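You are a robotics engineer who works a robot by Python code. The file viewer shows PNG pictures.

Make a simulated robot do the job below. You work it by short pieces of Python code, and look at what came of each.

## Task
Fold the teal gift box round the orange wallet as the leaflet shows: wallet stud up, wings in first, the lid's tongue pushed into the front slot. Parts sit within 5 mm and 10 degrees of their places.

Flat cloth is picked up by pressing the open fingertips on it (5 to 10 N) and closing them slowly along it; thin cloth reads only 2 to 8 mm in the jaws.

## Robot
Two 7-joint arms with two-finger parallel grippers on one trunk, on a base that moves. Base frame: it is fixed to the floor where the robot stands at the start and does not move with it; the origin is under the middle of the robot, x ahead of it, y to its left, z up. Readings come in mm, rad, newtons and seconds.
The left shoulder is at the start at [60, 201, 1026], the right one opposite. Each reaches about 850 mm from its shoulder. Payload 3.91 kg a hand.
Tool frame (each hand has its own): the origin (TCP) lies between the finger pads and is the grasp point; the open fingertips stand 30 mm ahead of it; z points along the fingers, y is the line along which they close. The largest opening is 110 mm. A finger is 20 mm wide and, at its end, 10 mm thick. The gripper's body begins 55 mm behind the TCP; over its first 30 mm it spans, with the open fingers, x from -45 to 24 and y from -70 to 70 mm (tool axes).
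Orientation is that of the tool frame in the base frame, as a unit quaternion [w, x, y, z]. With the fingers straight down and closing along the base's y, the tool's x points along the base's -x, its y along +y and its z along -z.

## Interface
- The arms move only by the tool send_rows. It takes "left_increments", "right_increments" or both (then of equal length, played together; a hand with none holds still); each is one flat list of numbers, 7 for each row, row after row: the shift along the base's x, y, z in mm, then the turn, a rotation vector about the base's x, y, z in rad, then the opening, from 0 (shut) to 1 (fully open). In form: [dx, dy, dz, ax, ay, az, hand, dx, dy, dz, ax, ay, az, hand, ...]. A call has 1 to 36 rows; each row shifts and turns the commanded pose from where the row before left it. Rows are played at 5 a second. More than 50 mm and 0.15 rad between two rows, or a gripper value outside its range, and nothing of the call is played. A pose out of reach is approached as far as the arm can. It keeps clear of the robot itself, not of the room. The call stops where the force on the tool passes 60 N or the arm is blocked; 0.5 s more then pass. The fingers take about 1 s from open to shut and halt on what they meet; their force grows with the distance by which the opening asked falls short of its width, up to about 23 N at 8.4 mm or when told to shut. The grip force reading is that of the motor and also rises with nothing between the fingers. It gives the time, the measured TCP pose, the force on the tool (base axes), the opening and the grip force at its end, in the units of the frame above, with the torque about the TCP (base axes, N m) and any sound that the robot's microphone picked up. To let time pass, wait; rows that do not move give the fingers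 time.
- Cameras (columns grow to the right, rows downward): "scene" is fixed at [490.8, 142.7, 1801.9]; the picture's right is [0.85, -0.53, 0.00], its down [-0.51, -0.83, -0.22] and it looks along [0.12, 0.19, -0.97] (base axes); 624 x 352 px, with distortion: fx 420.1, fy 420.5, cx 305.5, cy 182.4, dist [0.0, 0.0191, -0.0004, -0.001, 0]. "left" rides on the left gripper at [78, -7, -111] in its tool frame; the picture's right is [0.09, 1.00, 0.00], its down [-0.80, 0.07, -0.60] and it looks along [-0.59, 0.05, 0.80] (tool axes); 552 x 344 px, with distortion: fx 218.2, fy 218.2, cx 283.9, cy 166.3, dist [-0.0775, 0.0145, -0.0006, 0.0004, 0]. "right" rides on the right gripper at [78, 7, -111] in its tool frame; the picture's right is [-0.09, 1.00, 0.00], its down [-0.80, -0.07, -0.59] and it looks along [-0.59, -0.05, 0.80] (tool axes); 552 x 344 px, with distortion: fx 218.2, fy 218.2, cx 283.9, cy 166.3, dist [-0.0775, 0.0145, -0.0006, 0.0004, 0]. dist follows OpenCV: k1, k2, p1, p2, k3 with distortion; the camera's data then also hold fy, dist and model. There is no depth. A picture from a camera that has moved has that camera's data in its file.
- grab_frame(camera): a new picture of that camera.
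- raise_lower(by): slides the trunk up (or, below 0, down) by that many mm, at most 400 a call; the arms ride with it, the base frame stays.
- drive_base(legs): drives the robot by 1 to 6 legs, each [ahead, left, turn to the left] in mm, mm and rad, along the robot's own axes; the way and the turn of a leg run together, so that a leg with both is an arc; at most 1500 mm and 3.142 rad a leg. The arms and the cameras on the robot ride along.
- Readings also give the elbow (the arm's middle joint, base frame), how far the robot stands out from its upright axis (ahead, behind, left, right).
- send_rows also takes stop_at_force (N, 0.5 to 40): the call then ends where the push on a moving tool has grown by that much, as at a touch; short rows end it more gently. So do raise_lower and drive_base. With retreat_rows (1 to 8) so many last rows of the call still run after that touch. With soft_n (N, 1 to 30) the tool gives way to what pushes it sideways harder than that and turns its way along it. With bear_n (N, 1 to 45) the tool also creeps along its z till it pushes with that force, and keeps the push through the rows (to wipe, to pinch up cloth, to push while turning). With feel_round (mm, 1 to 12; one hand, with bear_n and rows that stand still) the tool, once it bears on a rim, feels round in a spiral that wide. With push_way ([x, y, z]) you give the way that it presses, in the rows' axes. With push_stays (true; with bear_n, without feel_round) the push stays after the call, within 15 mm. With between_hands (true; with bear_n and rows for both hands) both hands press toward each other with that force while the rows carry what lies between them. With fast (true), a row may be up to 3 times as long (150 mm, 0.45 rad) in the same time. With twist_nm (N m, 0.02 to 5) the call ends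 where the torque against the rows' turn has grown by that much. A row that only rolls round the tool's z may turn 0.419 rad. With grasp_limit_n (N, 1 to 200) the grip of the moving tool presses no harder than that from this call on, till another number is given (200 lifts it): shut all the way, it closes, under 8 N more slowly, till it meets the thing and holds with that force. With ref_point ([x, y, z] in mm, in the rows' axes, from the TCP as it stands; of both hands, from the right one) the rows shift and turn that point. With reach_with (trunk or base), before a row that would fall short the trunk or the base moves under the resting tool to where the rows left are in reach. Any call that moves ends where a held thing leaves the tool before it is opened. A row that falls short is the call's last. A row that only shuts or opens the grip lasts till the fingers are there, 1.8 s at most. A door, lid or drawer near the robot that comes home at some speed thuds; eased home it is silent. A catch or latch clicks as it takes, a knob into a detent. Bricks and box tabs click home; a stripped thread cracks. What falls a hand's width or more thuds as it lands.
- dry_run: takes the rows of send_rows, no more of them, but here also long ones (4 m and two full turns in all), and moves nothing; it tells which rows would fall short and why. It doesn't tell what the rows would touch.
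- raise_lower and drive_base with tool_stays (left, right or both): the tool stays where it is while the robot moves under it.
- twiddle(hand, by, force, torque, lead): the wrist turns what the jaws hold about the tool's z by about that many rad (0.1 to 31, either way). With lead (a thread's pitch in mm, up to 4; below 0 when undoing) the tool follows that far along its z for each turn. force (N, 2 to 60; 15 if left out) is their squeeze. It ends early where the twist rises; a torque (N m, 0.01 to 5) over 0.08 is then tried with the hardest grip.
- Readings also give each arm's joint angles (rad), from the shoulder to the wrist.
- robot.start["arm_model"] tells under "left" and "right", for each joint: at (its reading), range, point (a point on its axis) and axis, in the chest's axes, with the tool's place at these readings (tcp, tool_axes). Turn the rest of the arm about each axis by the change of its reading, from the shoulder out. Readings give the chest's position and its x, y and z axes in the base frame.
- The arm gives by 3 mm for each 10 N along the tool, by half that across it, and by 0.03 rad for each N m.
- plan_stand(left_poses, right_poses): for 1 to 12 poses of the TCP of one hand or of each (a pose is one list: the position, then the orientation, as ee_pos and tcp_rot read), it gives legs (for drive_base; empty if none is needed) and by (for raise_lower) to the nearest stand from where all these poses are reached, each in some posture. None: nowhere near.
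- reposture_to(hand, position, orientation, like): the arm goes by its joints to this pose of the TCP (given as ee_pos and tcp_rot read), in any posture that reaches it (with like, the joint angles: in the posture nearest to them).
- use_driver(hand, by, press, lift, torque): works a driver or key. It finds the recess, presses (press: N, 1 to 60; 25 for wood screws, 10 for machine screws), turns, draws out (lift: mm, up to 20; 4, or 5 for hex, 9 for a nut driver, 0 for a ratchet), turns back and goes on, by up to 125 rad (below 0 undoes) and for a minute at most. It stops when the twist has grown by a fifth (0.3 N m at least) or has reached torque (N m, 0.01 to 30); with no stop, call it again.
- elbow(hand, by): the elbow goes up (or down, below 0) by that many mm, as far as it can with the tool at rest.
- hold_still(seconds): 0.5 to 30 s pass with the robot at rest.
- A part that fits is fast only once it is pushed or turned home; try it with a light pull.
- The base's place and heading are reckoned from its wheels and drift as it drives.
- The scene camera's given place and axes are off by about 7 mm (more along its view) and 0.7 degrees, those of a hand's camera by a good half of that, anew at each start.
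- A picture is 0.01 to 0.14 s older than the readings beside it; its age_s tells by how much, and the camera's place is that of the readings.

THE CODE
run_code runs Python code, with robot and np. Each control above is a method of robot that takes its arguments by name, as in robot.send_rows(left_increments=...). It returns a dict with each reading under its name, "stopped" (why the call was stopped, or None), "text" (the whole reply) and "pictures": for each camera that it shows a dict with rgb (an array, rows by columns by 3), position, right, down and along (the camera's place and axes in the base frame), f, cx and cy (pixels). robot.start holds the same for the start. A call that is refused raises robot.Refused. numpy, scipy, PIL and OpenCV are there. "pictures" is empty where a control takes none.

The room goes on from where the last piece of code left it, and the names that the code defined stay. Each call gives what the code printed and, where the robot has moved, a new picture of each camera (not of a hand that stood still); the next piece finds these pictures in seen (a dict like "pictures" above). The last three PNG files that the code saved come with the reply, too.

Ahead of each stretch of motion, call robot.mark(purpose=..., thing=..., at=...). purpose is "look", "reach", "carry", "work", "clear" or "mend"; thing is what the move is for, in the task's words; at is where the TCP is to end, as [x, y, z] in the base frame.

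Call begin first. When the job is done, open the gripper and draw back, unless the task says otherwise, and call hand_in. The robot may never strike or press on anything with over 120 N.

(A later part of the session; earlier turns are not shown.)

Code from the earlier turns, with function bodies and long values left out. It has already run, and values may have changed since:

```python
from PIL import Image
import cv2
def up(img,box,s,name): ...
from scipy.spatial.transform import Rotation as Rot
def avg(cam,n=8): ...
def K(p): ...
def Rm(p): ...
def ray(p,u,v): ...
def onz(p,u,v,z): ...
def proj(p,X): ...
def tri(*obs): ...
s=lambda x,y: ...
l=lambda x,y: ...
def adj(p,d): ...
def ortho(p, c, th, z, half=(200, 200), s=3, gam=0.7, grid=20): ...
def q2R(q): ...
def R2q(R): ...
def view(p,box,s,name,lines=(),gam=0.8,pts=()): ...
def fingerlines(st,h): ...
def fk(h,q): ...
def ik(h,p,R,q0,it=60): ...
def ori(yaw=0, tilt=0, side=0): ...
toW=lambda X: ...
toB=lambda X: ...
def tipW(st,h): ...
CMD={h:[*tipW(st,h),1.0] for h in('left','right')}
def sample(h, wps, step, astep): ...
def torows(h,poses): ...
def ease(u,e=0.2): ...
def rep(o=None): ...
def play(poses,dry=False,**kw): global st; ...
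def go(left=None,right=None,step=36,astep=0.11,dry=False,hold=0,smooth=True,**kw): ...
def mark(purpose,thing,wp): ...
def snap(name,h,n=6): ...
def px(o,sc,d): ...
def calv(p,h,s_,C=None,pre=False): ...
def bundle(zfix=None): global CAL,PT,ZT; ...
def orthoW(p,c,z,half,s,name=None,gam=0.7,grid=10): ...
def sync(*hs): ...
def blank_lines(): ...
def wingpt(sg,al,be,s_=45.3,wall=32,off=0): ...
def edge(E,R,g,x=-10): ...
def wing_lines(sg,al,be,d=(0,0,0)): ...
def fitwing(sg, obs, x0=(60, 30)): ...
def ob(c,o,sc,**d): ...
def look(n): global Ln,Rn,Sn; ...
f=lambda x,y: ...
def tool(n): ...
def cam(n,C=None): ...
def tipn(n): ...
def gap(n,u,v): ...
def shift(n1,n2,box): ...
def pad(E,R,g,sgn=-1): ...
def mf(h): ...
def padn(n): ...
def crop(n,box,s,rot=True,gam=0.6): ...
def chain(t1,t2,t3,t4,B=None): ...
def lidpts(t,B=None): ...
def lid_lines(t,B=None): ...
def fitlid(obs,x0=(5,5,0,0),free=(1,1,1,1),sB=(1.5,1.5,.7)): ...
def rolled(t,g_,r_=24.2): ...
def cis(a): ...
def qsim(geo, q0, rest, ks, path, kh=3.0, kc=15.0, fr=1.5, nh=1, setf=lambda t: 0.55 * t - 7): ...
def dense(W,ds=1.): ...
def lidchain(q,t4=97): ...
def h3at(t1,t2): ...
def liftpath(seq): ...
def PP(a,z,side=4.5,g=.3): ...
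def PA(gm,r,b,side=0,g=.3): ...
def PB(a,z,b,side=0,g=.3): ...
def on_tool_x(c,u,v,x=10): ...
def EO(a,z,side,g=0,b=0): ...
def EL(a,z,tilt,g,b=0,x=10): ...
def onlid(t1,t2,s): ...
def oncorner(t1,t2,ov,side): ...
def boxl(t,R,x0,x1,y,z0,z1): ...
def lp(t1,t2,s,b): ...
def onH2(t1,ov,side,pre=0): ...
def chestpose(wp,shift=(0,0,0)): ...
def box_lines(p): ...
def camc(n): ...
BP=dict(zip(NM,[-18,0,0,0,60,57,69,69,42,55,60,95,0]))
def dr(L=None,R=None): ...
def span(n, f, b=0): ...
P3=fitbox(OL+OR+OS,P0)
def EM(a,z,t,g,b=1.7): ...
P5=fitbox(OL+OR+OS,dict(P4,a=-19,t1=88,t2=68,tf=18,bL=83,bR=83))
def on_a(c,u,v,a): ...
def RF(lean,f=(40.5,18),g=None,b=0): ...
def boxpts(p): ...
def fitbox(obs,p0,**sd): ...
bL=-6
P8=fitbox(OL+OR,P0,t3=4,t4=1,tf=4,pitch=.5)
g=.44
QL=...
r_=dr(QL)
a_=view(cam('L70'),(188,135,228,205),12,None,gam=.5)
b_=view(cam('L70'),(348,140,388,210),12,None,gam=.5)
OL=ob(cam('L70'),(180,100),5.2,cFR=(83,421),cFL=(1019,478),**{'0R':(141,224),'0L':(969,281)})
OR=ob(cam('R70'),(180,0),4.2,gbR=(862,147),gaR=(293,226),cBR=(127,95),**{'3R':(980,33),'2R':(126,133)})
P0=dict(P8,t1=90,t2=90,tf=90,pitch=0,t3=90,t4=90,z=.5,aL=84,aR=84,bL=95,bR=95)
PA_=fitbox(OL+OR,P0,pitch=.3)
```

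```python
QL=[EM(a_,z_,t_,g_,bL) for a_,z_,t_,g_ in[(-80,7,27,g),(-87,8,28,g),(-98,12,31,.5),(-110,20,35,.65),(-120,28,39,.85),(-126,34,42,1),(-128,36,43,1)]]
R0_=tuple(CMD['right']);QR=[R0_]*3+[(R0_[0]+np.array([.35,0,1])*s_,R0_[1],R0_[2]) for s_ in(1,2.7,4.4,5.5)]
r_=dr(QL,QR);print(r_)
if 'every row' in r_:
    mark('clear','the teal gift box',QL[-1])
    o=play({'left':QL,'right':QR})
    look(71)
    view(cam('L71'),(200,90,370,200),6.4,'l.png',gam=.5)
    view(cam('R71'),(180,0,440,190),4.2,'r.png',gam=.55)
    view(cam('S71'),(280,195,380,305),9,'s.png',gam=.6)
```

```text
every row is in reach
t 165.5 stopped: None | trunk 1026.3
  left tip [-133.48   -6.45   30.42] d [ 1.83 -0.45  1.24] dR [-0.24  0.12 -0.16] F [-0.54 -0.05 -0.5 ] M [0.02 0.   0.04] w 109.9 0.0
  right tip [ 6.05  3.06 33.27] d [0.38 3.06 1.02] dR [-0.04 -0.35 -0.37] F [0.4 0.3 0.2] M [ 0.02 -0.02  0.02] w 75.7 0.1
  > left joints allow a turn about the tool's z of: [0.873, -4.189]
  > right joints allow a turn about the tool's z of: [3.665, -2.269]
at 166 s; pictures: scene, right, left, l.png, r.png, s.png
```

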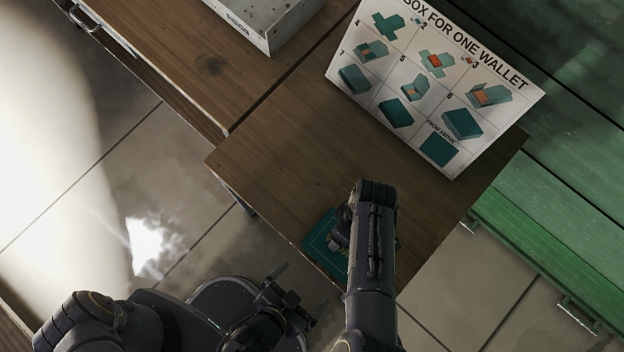

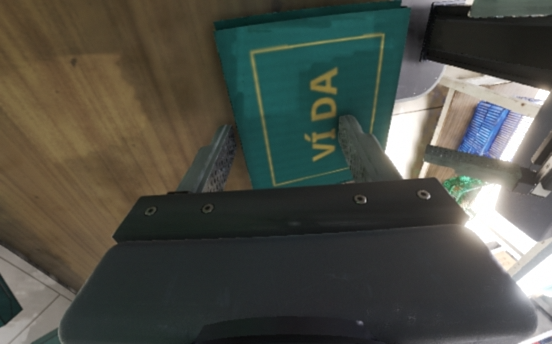

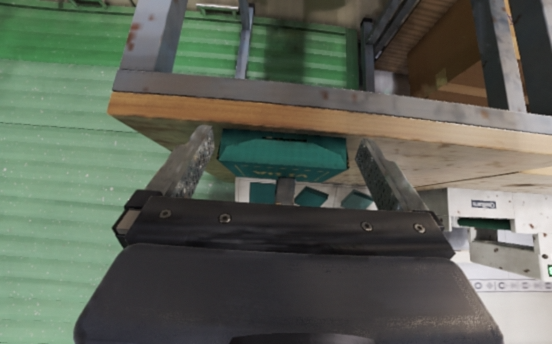

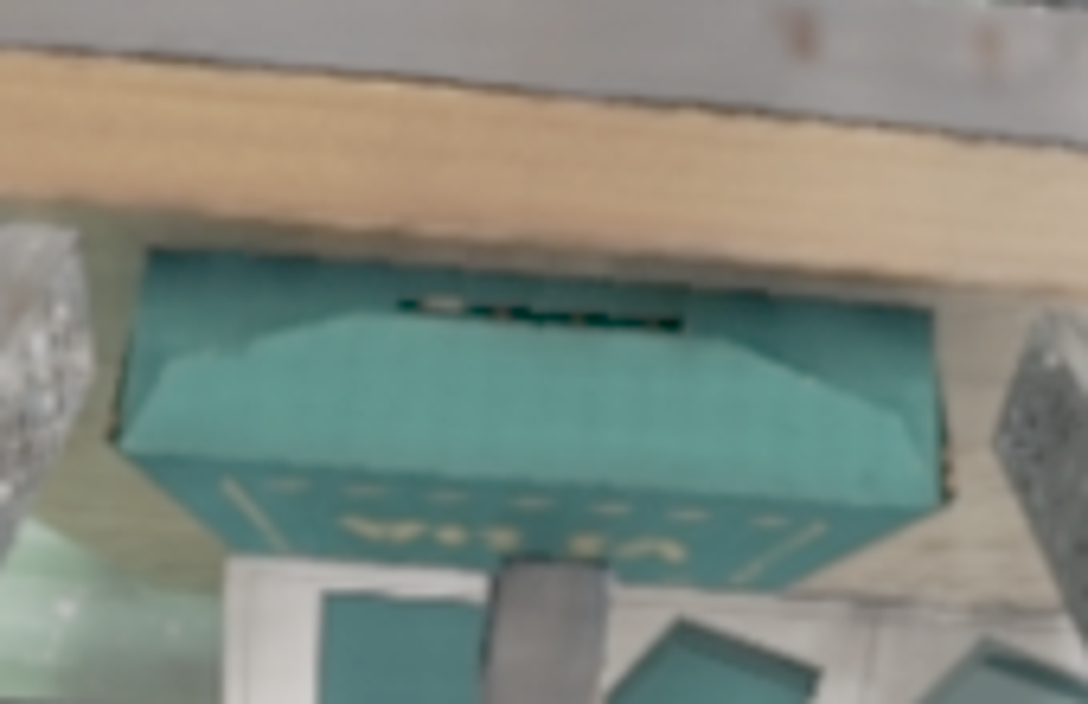

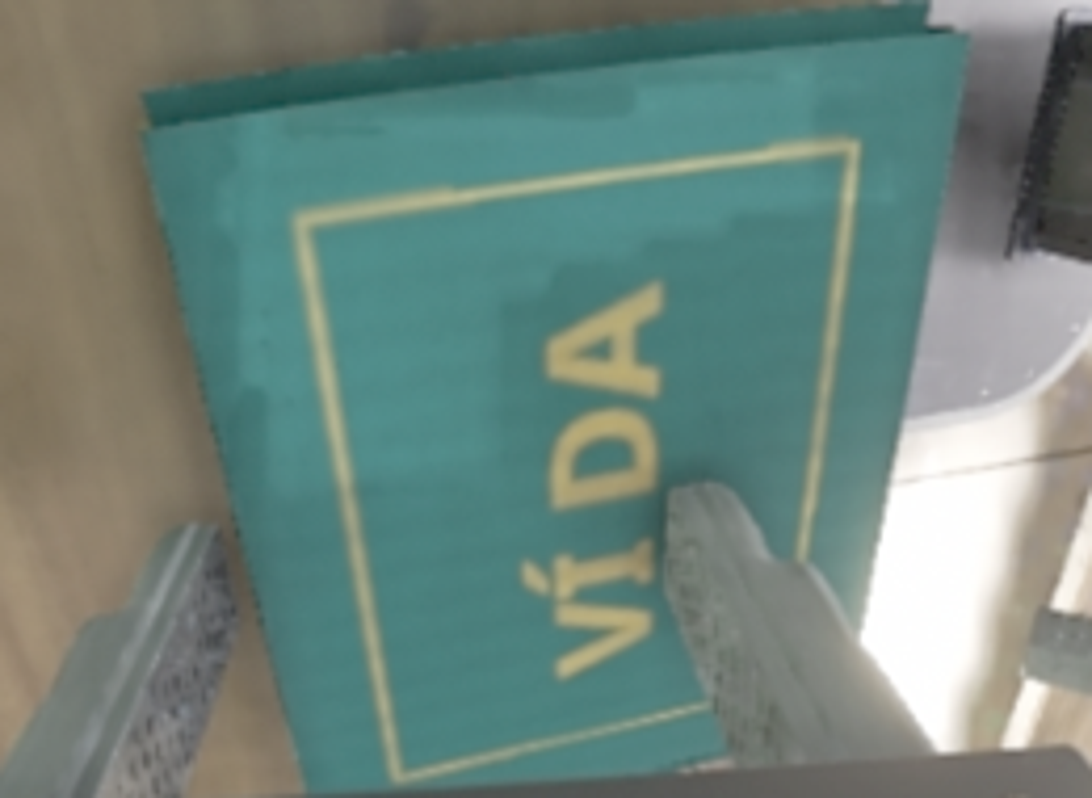

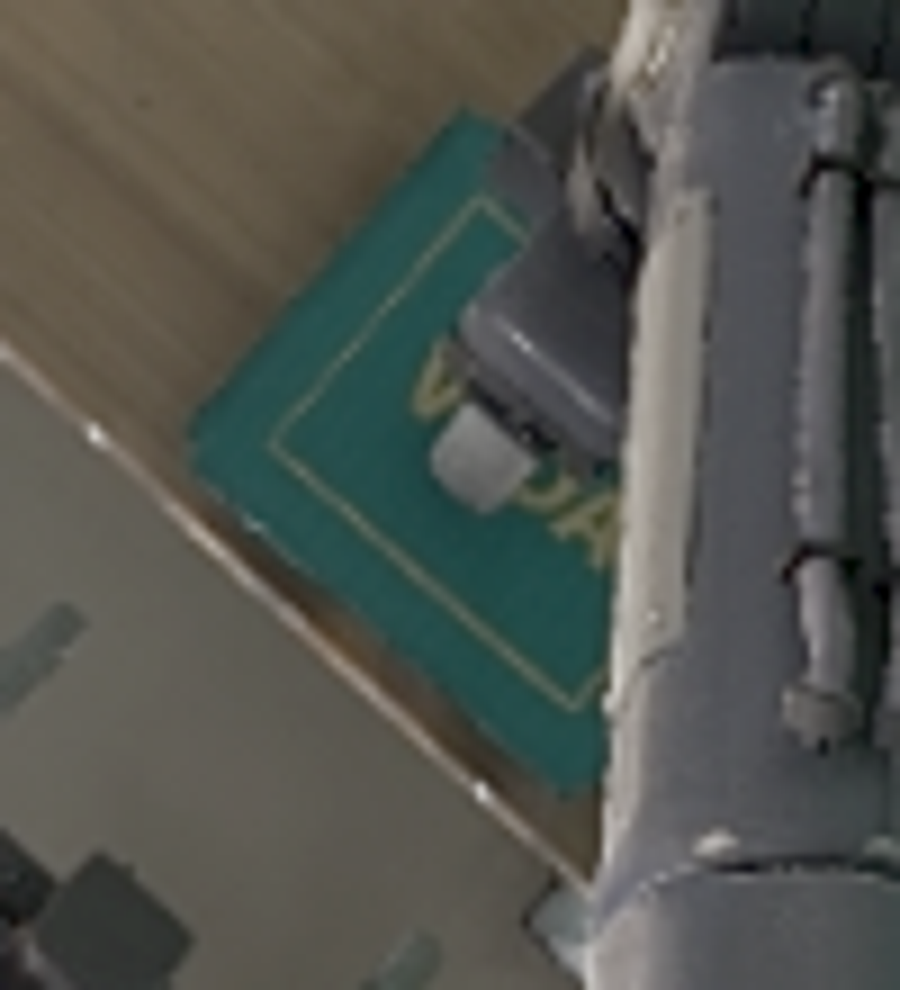

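```python
OL=ob(cam('L71'),(200,90),6.4,cFR=(110,440),cFL=(952,499),fR=(350,312),fL=(727,340),sR=(167,363),sL=(897,414),dR=(398,297),dL=(684,317),gbR=(222,480),gbL=(825,523),**{'0R':(149,248),'0L':(934,310),'3R':(118,447),'3L':(938,508)})
OR=ob(cam('R71'),(180,0),4.2,gbR=(853,147),gaR=(303,221),gaL=(398,777),cBR=(143,93),cFR=(925,1),**{'3R':(969,34),'2R':(141,131)})
OS=ob(cam('S71'),(280,195),9,gbL=(270,446),gbR=(574,709),gaL=(483,199))
PB_=fitbox(OL+OR+OS,PA_,pitch=.3,tf=3)
d=boxpts(PB_)
for k in('1','2','3','s','4','u','d','0'):print(k,(d[k+'L']+d[k+'R'])/2)
view(cam('L71'),(200,90,370,200),6.4,'l.png',gam=.5,lines=box_lines(PB_))
bx=(295,235,350,290)
Image.fromarray(np.vstack([np.hstack([view(cam('S70'),bx,10,None,gam=.5),view(cam('S71'),bx,10,None,gam=.5)]),np.hstack([view(cam('S69'),bx,10,None,gam=.5),view(cam('S71'),bx,10,None,gam=.5,lines=box_lines(dict(PB_,t3=80)))])])).save('s.png')
```

```text
a -18.5(0.3) b -5.0(0.1) z 0.4(0.4) yaw 1.1(0.1) aL 84.6(1.2) bL 95.0(30.0) aR 84.8(0.4) bR 95.0(30.0) t1 91.5(0.5) t2 88.3(0.5) t3 91.5(2.8) t4 90.0(30.0) tf 89.6(2.9) pitch -0.2(0.2) | res {'cFR': 1.3, 'cFL': 0.0, 'fR': 2.0, 'fL': 0.3, 'sR': 1.1, 'sL': 1.2, 'dR': 0.9, 'dL': 1.0, 'gbR': 1.2, 'gbL': 0.9, '0R': 1.2, '0L': 0.6, '3R': 2.6, '3L': 0.3, 'gaR': 0.8, 'gaL': 0.6, 'cBR': 1.0, '2R': 0.8}
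1 [38.94 -3.93  1.82]
2 [37.91 -3.95 35.8 ]
3 [-80.07  -6.15  35.79]
s [-79.7   -6.15  21.29]
4 [-79.43  -6.14  10.89]
u [-76.86  -6.09  12.82]
d [-76.8   -6.09   7.32]
0 [-76.04  -6.08   1.43]
at 166 s; pictures: l.png, s.png
```

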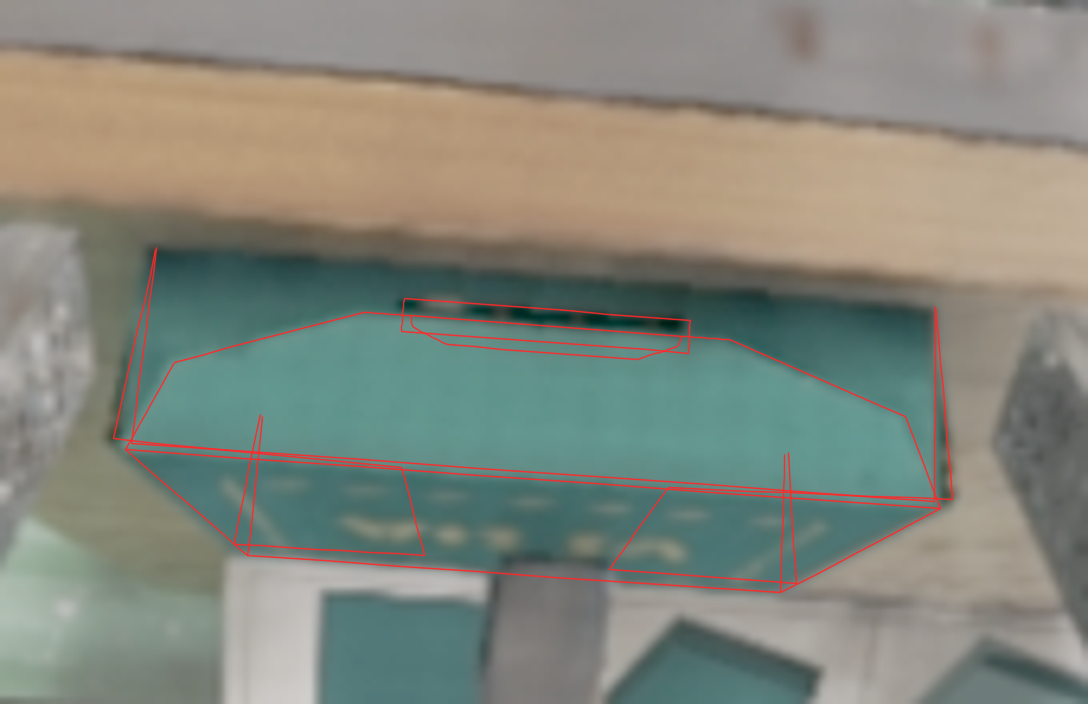

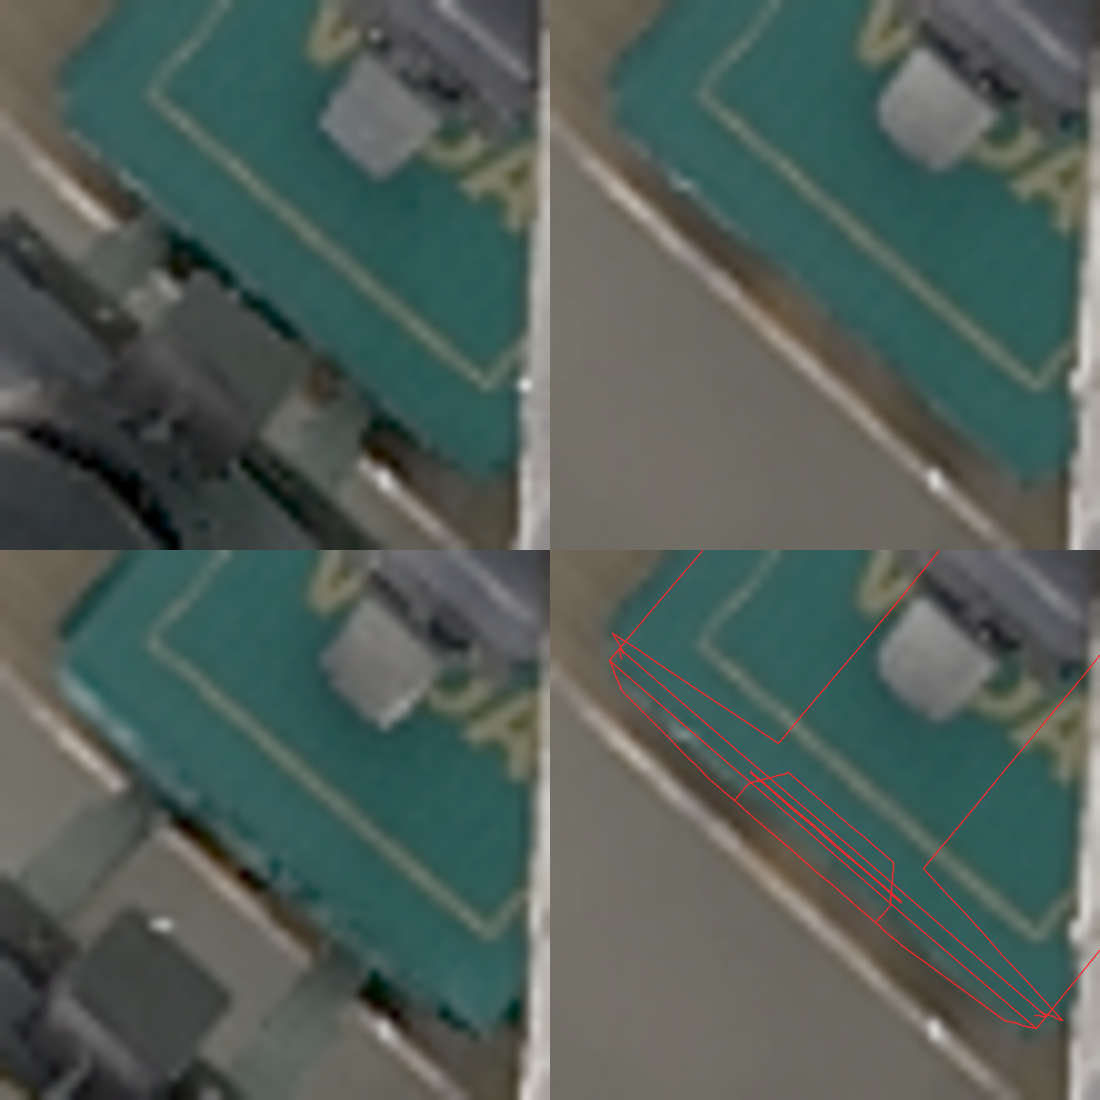

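```python
def wal(p,z):
    Rz=Rot.from_euler('z',p['yaw'],degrees=True).as_matrix()
    return[[toB(Rz@np.array([x_,y_,zz])+[p['a'],p['b'],p['z']]) for x_,y_ in[(-42,-53.5),(-42,53.5),(42,53.5),(42,-53.5),(-42,-53.5)]] for zz in z]
p58=dict(BP,a=-18.5,b=.5,z=0,yaw=0)
ims=[view(cam('L58'),(180,0,390,80),5,None,gam=.5,lines=wal(p58,(16,))),
view(cam('L61'),(180,60,390,130),5,None,gam=.5,lines=wal(P3,(16,))),
view(cam('L63'),(180,150,390,215),5,None,gam=.5,lines=wal(P5,(16,)))]
Image.fromarray(np.vstack(ims)).save('l.png')
view(cam('S59'),(290,200,380,290),11,'s.png',gam=.6,lines=wal(p58,(16,))+[[toB([-18.5+x_,.5+y_,1.5]) for x_,y_ in[(-57.5,-64),(-57.5,64),(57.5,64),(57.5,-64),(-57.5,-64)]]])
```

```text
at 166 s; pictures: l.png, s.png
```

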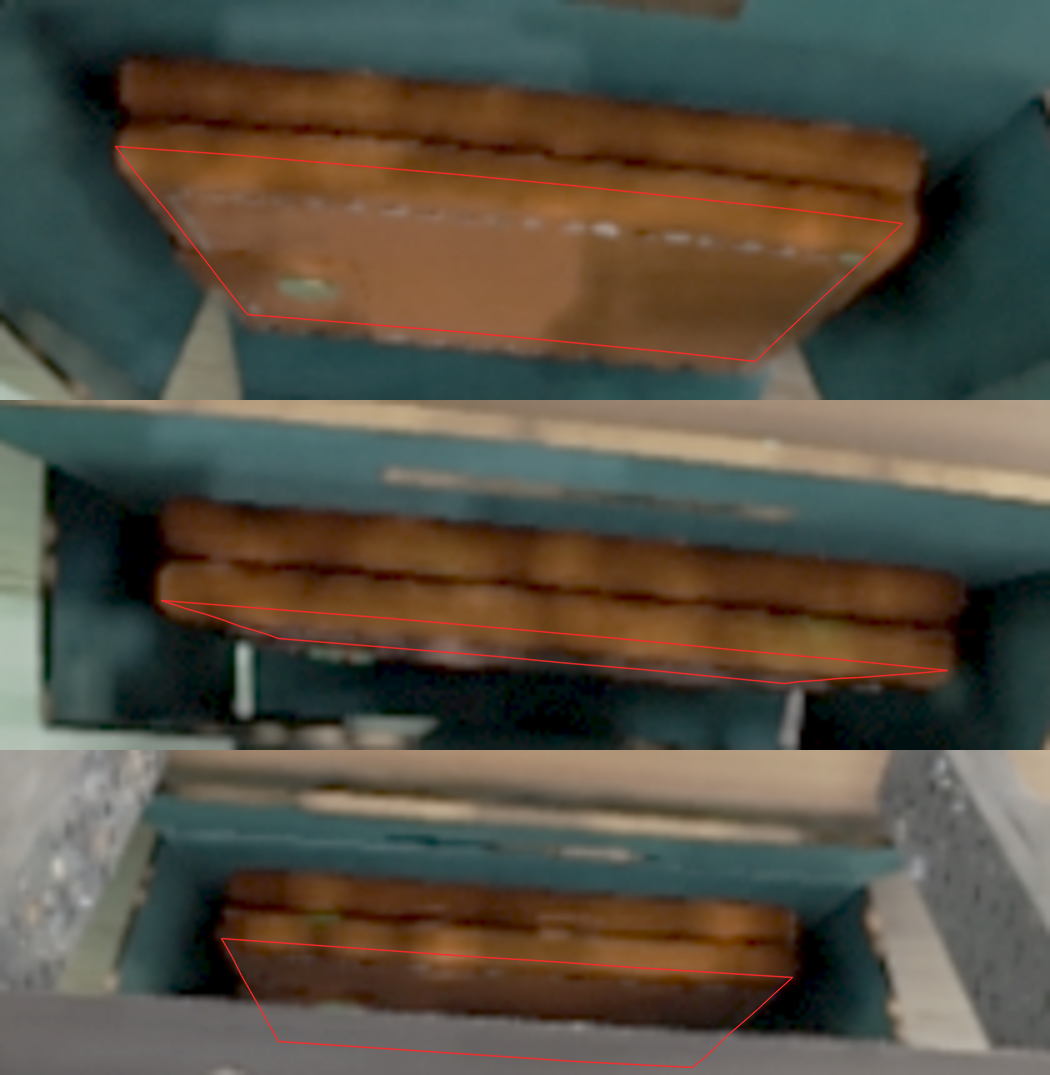

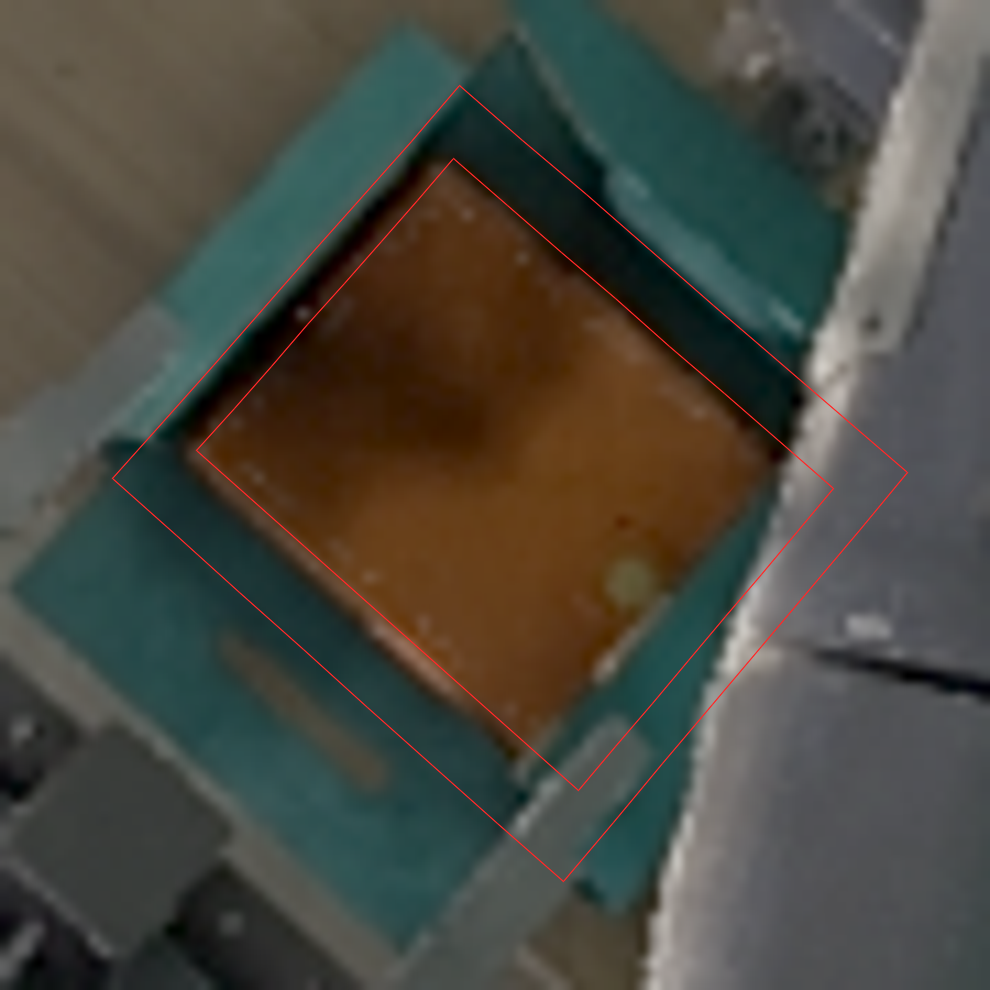

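```python
WR=[(np.array([12,0,55.]),ori(90,0,13),.85),(np.array([8,-40,110.]),ori(86,0,7),1),(np.array([-15,-130,160.]),ori(78,0,0),1)]
WL=[EM(-130,70,42,1,15),EM(-130,130,38,1,110)]
c1,f1=sample('right',WR,30,.1);c2,f2=sample('left',WL,30,.1);n=int(np.ceil(max(c1,c2)))
QR=[f1(ease(i/n)) for i in range(1,n+1)];QL=[f2(ease(i/n)) for i in range(1,n+1)]
r_=dr(QL,QR);print(r_)
if 'every row' in r_:
    mark('clear','the teal gift box',QR[-1])
    o=play({'left':QL,'right':QR})
    o=robot.hold_still(seconds=2);st=o;rep(o)
    look(72)
    view(Sn,(280,185,400,310),8,'s.png',gam=.6)
    view(Sn,(280,185,400,310),8,'s2.png',gam=.6,lines=box_lines(dict(PB_,aL=90,aR=90,bL=90,bR=90))[:1])
    view(Rn,(0,0,552,344),2,'r.png',gam=.6)
```

```text
every row is in reach
t 167.5 stopped: None | trunk 1026.3
  left tip [-138.97  108.79  124.31] d [-1.09 -1.21  0.46] dR [-0.29 -0.14 -0.19] F [-0.76 -0.09 -0.7 ] M [ 0.02 -0.02 -0.05] w 109.9 0.2
  right tip [ -15.44 -128.54  162.7 ] d [-0.44  1.46  2.7 ] dR [-0.24 -0.27  0.12] F [-0.01  0.32 -0.1 ] M [0.01 0.02 0.01] w 110.2 0.0
  > left joints allow a turn about the tool's z of: [3.491, -3.84]
  > right joints allow a turn about the tool's z of: [4.887, -2.269]
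t 169.5 stopped: None | trunk 1026.3
  left tip [-138.81  109.15  124.57] d [-0.93 -0.85  0.73] dR [-0.28 -0.04 -0.18] F [ 0.04 -0.22 -0.3 ] M [-0.02  0.01 -0.03] w 109.9 0.1
  right tip [ -15.6  -128.39  162.6 ] d [-0.6   1.61  2.6 ] dR [-0.24 -0.27  0.12] F [-0.34  0.62 -0.6 ] M [ 0.01 -0.04  0.04] w 110.2 0.0
  > left_mean force: [-0.06, 0.0, 0.02]
  > right_mean force: [0.12, -0.05, 0.07]
at 170 s; pictures: scene, right, left, s.png, s2.png, r.png
```

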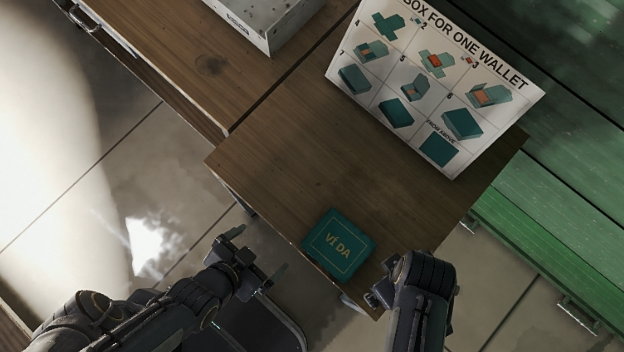

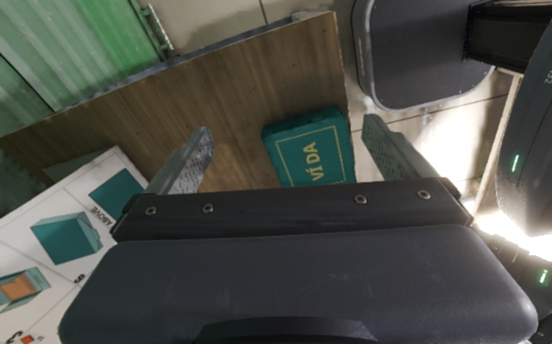

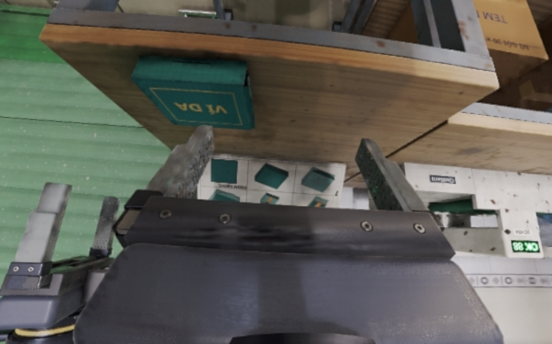

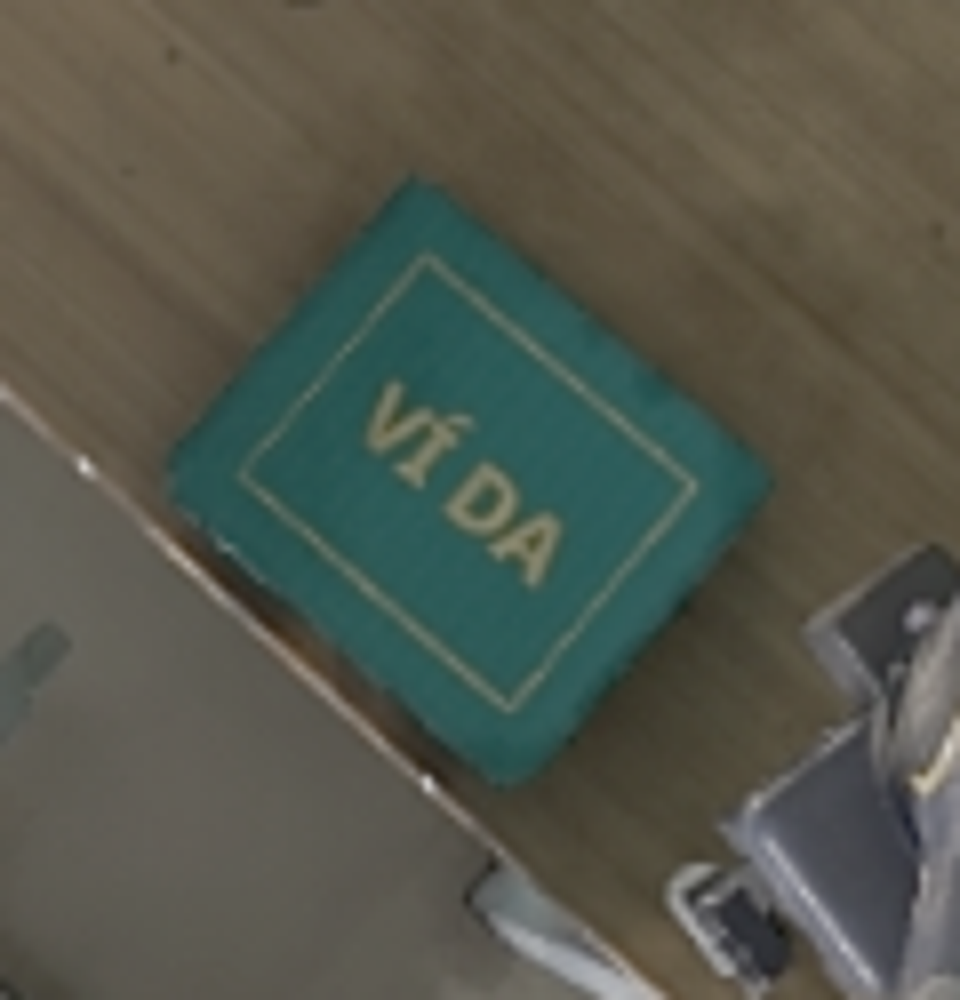

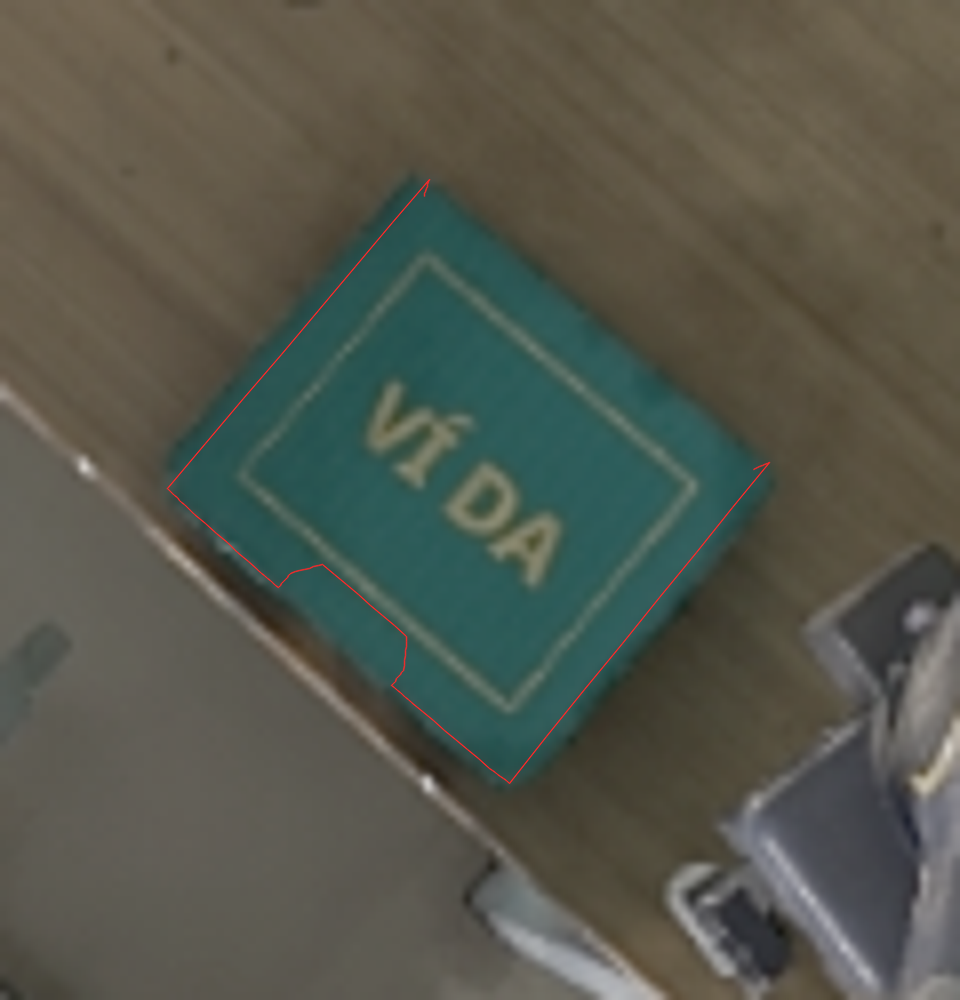

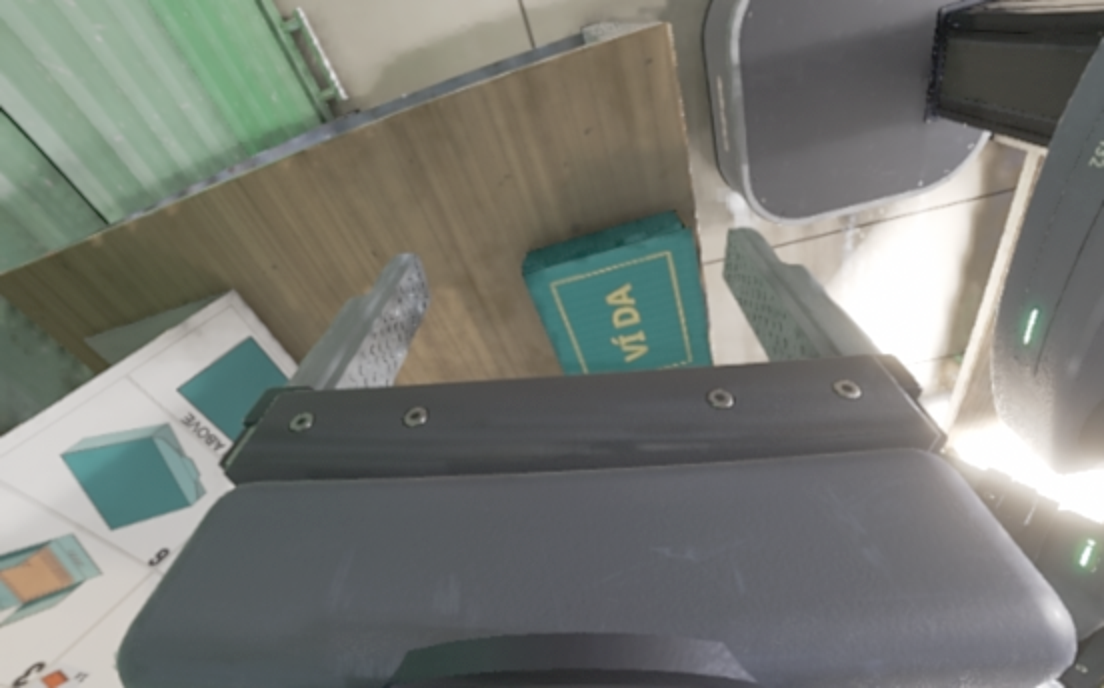

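```python
from scipy.ndimage import map_coordinates
def prof(c,p,z,bs,As):
    Rz=Rot.from_euler('z',p['yaw'],degrees=True).as_matrix();im=c['rgb'].astype(float);o=[]
    for b_ in bs:
        uv=np.array([proj(c,toB(Rz@np.array([a_,b_,z])+[p['a'],p['b'],p['z']]))[0] for a_ in As])
        o.append([map_coordinates(im[...,k],[uv[:,1],uv[:,0]],order=1).mean() for k in range(3)])
    return np.array(o)
def edge_at(c,p,z,sg,As,lo=58,hi=77):
    bs=np.arange(lo,hi,.25);o=prof(c,p,z,sg*bs,As);v=o[:,1]-o[:,0];v=(v-v[-1])/(v[0]-v[-1]);return round(float(bs[np.argmax(v<.5)]),2)
As=np.arange(-45,46,2.)
print('scene now',edge_at(cam('S72'),PB_,33,1,As),edge_at(cam('S72'),PB_,33,-1,As))
print('scene, walls held square',edge_at(cam('S60'),p58,33,1,As),edge_at(cam('S60'),p58,33,-1,np.arange(-50,-15,1.)))
for n,p_ in(('R71',PB_),('R70',PA_),('R61',P3),('R60',p58)):print(n,edge_at(cam(n),p_,33,-1,np.arange(-30,45,2.),60,74))
view(Ln,(120,40,270,140),7,'l.png',gam=.5)
view(Ln,(120,40,270,140),7,'l2.png',gam=.5,lines=box_lines(PB_))
view(Rn,(250,95,365,190),9,'r.png',gam=.5)
```

```text
scene now 68.5 68.25
scene, walls held square 64.75 64.5
R71 66.75
R70 67.25
R61 65.25
R60 64.25
at 170 s; pictures: l.png, l2.png, r.png
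```

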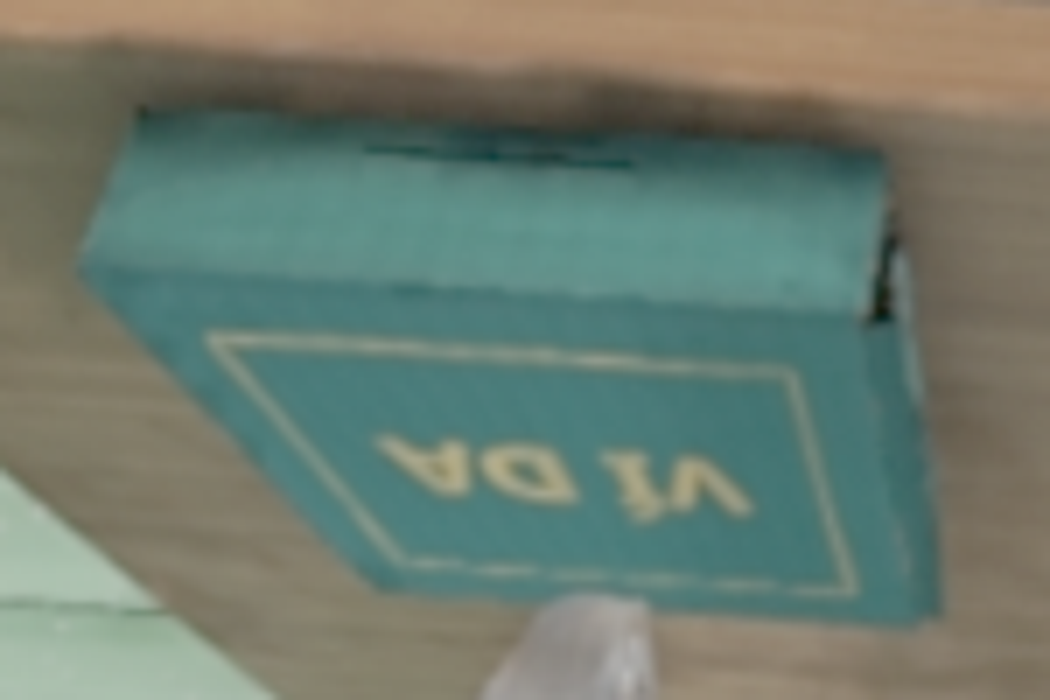

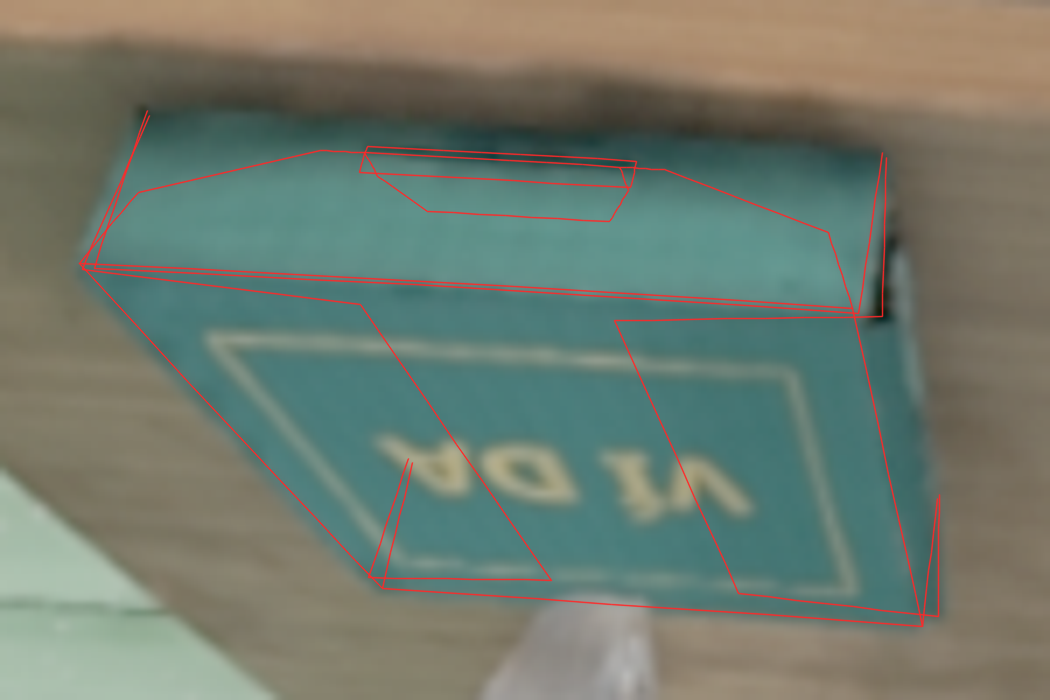

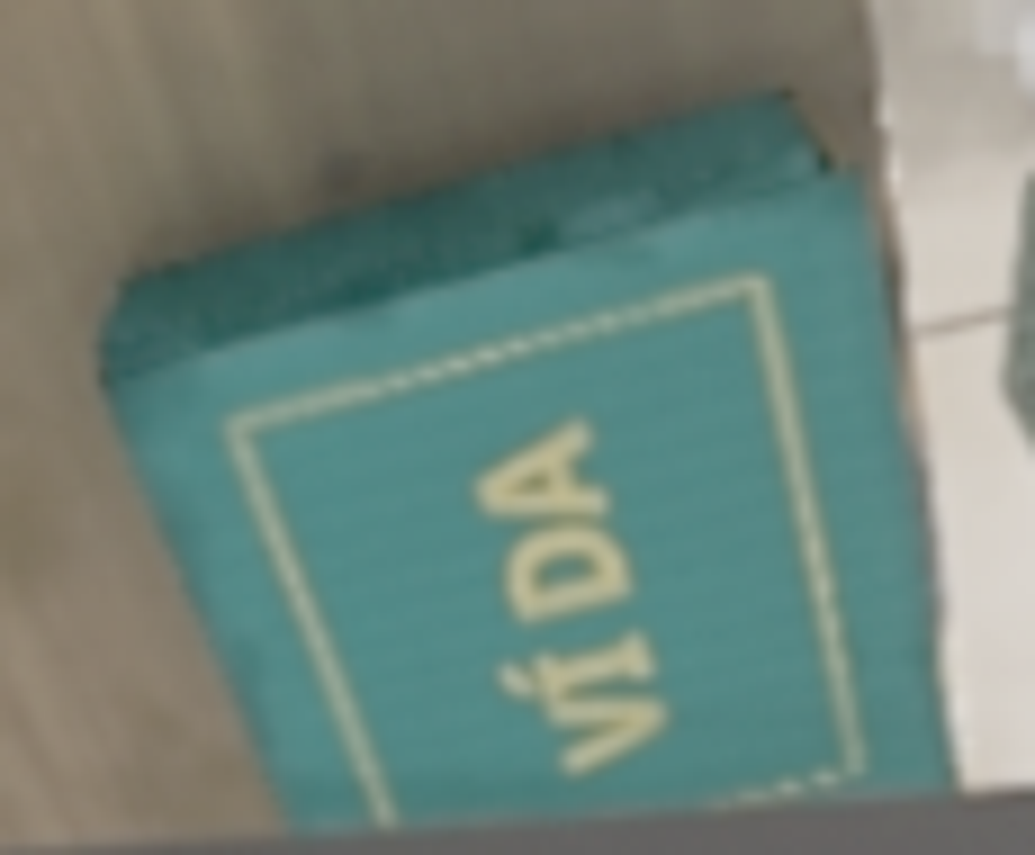

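```python
def edge_f(c,p,z,sg,As,lo=58,hi=77):
    bs=np.arange(lo,hi,.1);o=prof(c,p,z,sg*bs,As);v=o[:,1]-o[:,0];v=(v-v[-1])/(v[0]-v[-1]);return round(float(bs[np.argmax(v<.5)]),2)
o=robot.hold_still(seconds=6);st=o;look(73)
for n in('S70','S71','S72','S73'):print(n,edge_f(cam(n),PB_,33,1,As),edge_f(cam(n),PB_,33,-1,As) if n>'S71' else '')
for n in('L72','L73'):print(n,edge_f(cam(n),PB_,33,-1,As))
for n,a_,d_ in(('L61',-81.4,px((150,40),3.7,dict(bR=(146,120),bL=(910,198),cR=(142,314),cL=(885,373)))),):
    print({k:on_a(cam(n),*v,a_).round(1)[1:].tolist() for k,v in d_.items()})
bx=(120,45,270,135)
Image.fromarray(np.vstack([view(cam('L72'),bx,6,None,gam=.5),view(cam('L73'),bx,6,None,gam=.5)])).save('l.png')
A_,B_=[cv2.cvtColor(cam(n)['rgb'],cv2.COLOR_RGB2GRAY).astype(float)[45:135,120:270] for n in('L72','L73')];B_*=A_.mean()/B_.mean();print('max picture change',np.abs(A_-B_).max())
Image.fromarray(np.clip(128+8*(A_-B_),0,255).astype(np.uint8)).resize((900,540)).save('d.png')
```

```text
S70 68.7 
S71 68.6 
S72 68.5 68.2
S73 68.5 68.2
L72 68.8
L73 68.8
{'bR': [-63.6, 2.9], 'bL': [62.9, 3.6], 'cR': [-63.8, 33.8], 'cL': [63.5, 33.2]}
max picture change 6.865820017285536
at 176 s; pictures: scene, l.png, d.png
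```

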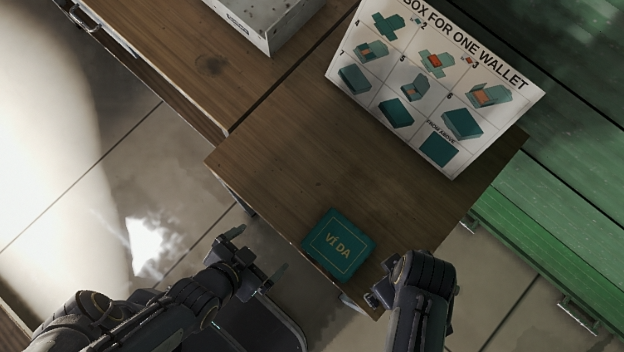

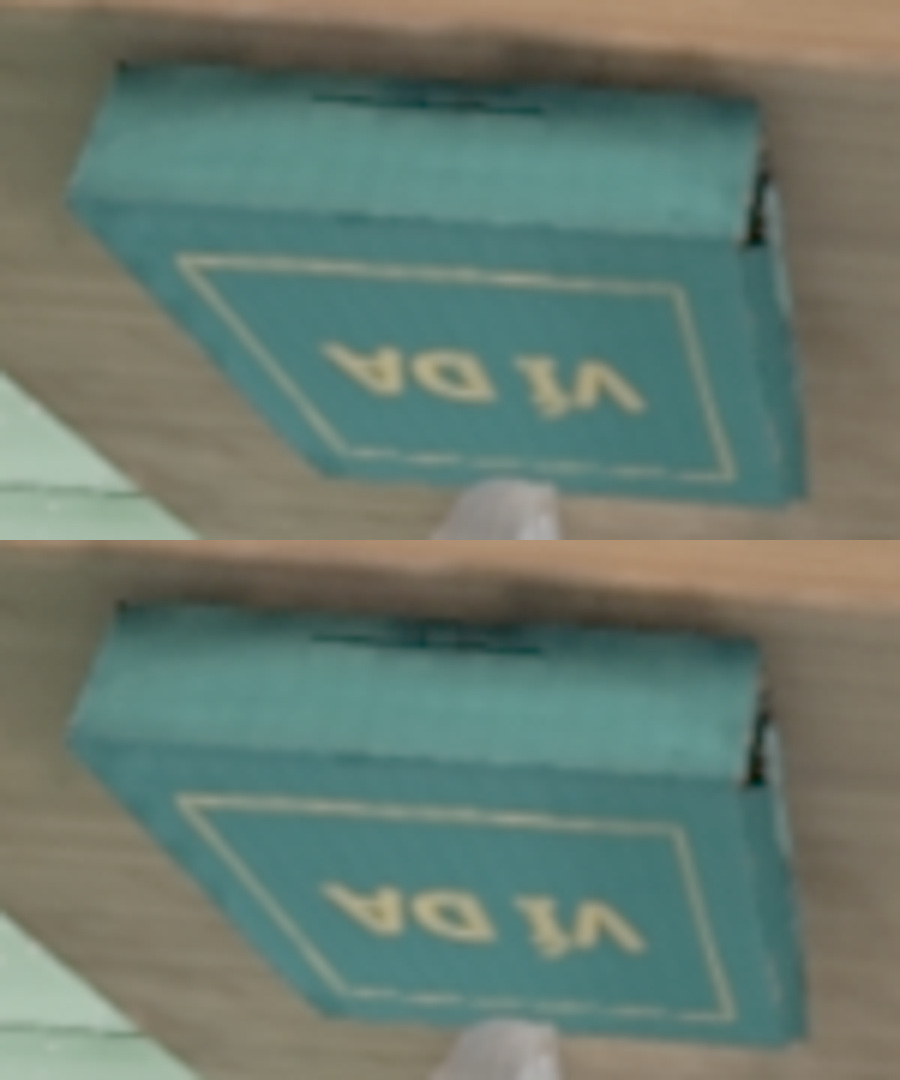

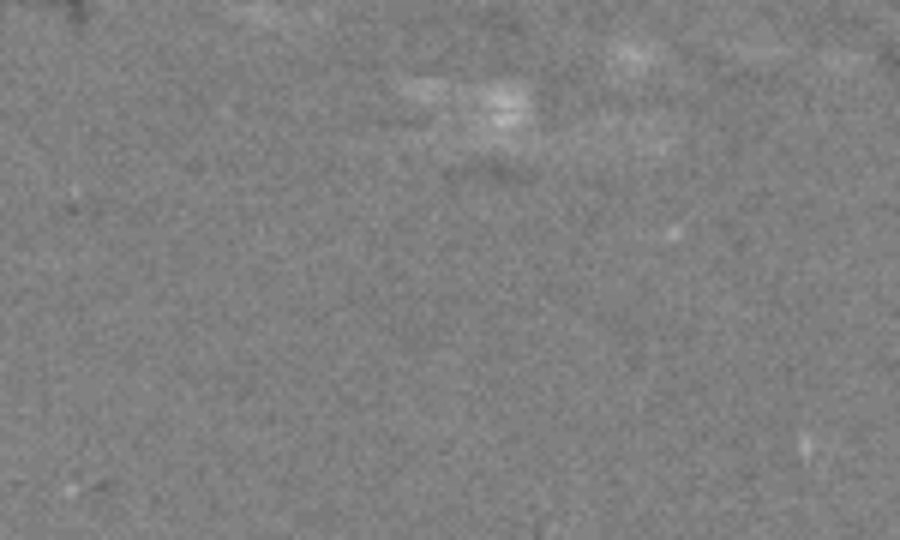

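```python
Rr=ori(90.9,0,0);Rl=ori(.9,38)
WR=[(np.array([-18,-99,60.]),Rr,.6),(np.array([-17.5,-92,22.]),Rr,.6)]
WL=[(np.array([-55,138,65.]),Rl,1),(np.array([-19,136,25.]),Rl,1)]
c1,f1=sample('right',WR,26,.1);c2,f2=sample('left',WL,26,.1);n=int(np.ceil(max(c1,c2)))
QR=[f1(ease(i/n)) for i in range(1,n+1)];QL=[f2(ease(i/n)) for i in range(1,n+1)]
S_=(3,6,8,9.7,11.2,12.3,12.3,12.3)
QR2=[(WR[-1][0]+[0,s_,0],Rr,.6) for s_ in S_];QL2=[(WL[-1][0]-[0,s_,0],Rl,1) for s_ in S_]
r_=dr(QL+QL2,QR+QR2);print(r_)
if 'every row' in r_:
    mark('reach',"the box's side walls",QR[-1])
    o=play({'left':QL,'right':QR})
    if not o['stopped']:
        mark('work',"press the side walls and wings flush",QR2[-1])
        o=play({'left':QL2,'right':QR2},stop_at_force=6)
    look(74)
    view(Sn,(280,185,400,310),8,'s.png',gam=.6)
    view(Rn,(150,60,420,210),4,'r.png',gam=.6);view(Ln,(40,60,310,240),4,'l.png',gam=.6)
```

```text
every row is in reach
t 177.4 stopped: None | trunk 1026.3
  left tip [-17.25 136.72  25.32] d [1.75 0.72 0.32] dR [-0.12  0.12 -0.05] F [ 0.43  0.39 -1.  ] M [0.01 0.04 0.01] w 109.9 0.1
  right tip [-18.11 -90.25  22.8 ] d [-0.61  1.75  0.8 ] dR [-0.11 -0.23 -0.41] F [-0.04  0.22  0.  ] M [ 0.01 -0.02 -0.01] w 65.5 0.0
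  > left joints allow a turn about the tool's z of: [3.84, -5.061]
  > right joints allow a turn about the tool's z of: [5.061, -2.269]
t 179.4 stopped: None | trunk 1026.3
  left tip [-18.79 124.36  24.17] d [ 0.21  0.66 -0.83] dR [-0.11 -0.03  0.21] F [1.31 2.32 1.1 ] M [-0.03 -0.    0.06] w 109.3 0.1
  right tip [-18.1  -78.73  22.6 ] d [-0.6   0.97  0.6 ] dR [-0.04 -0.32 -0.15] F [-0.18 -2.03 -0.8 ] M [-0.03  0.04 -0.01] w 65.6 0.5
  > left_mean force: [-0.11, 2.49, 0.34]
  > right_mean force: [0.62, -2.69, -0.58]
  > left joints allow a turn about the tool's z of: [3.84, -5.061]
  > right joints allow a turn about the tool's z of: [4.712, -2.269]
at 179 s; pictures: scene, right, left, s.png, r.png, l.png
```

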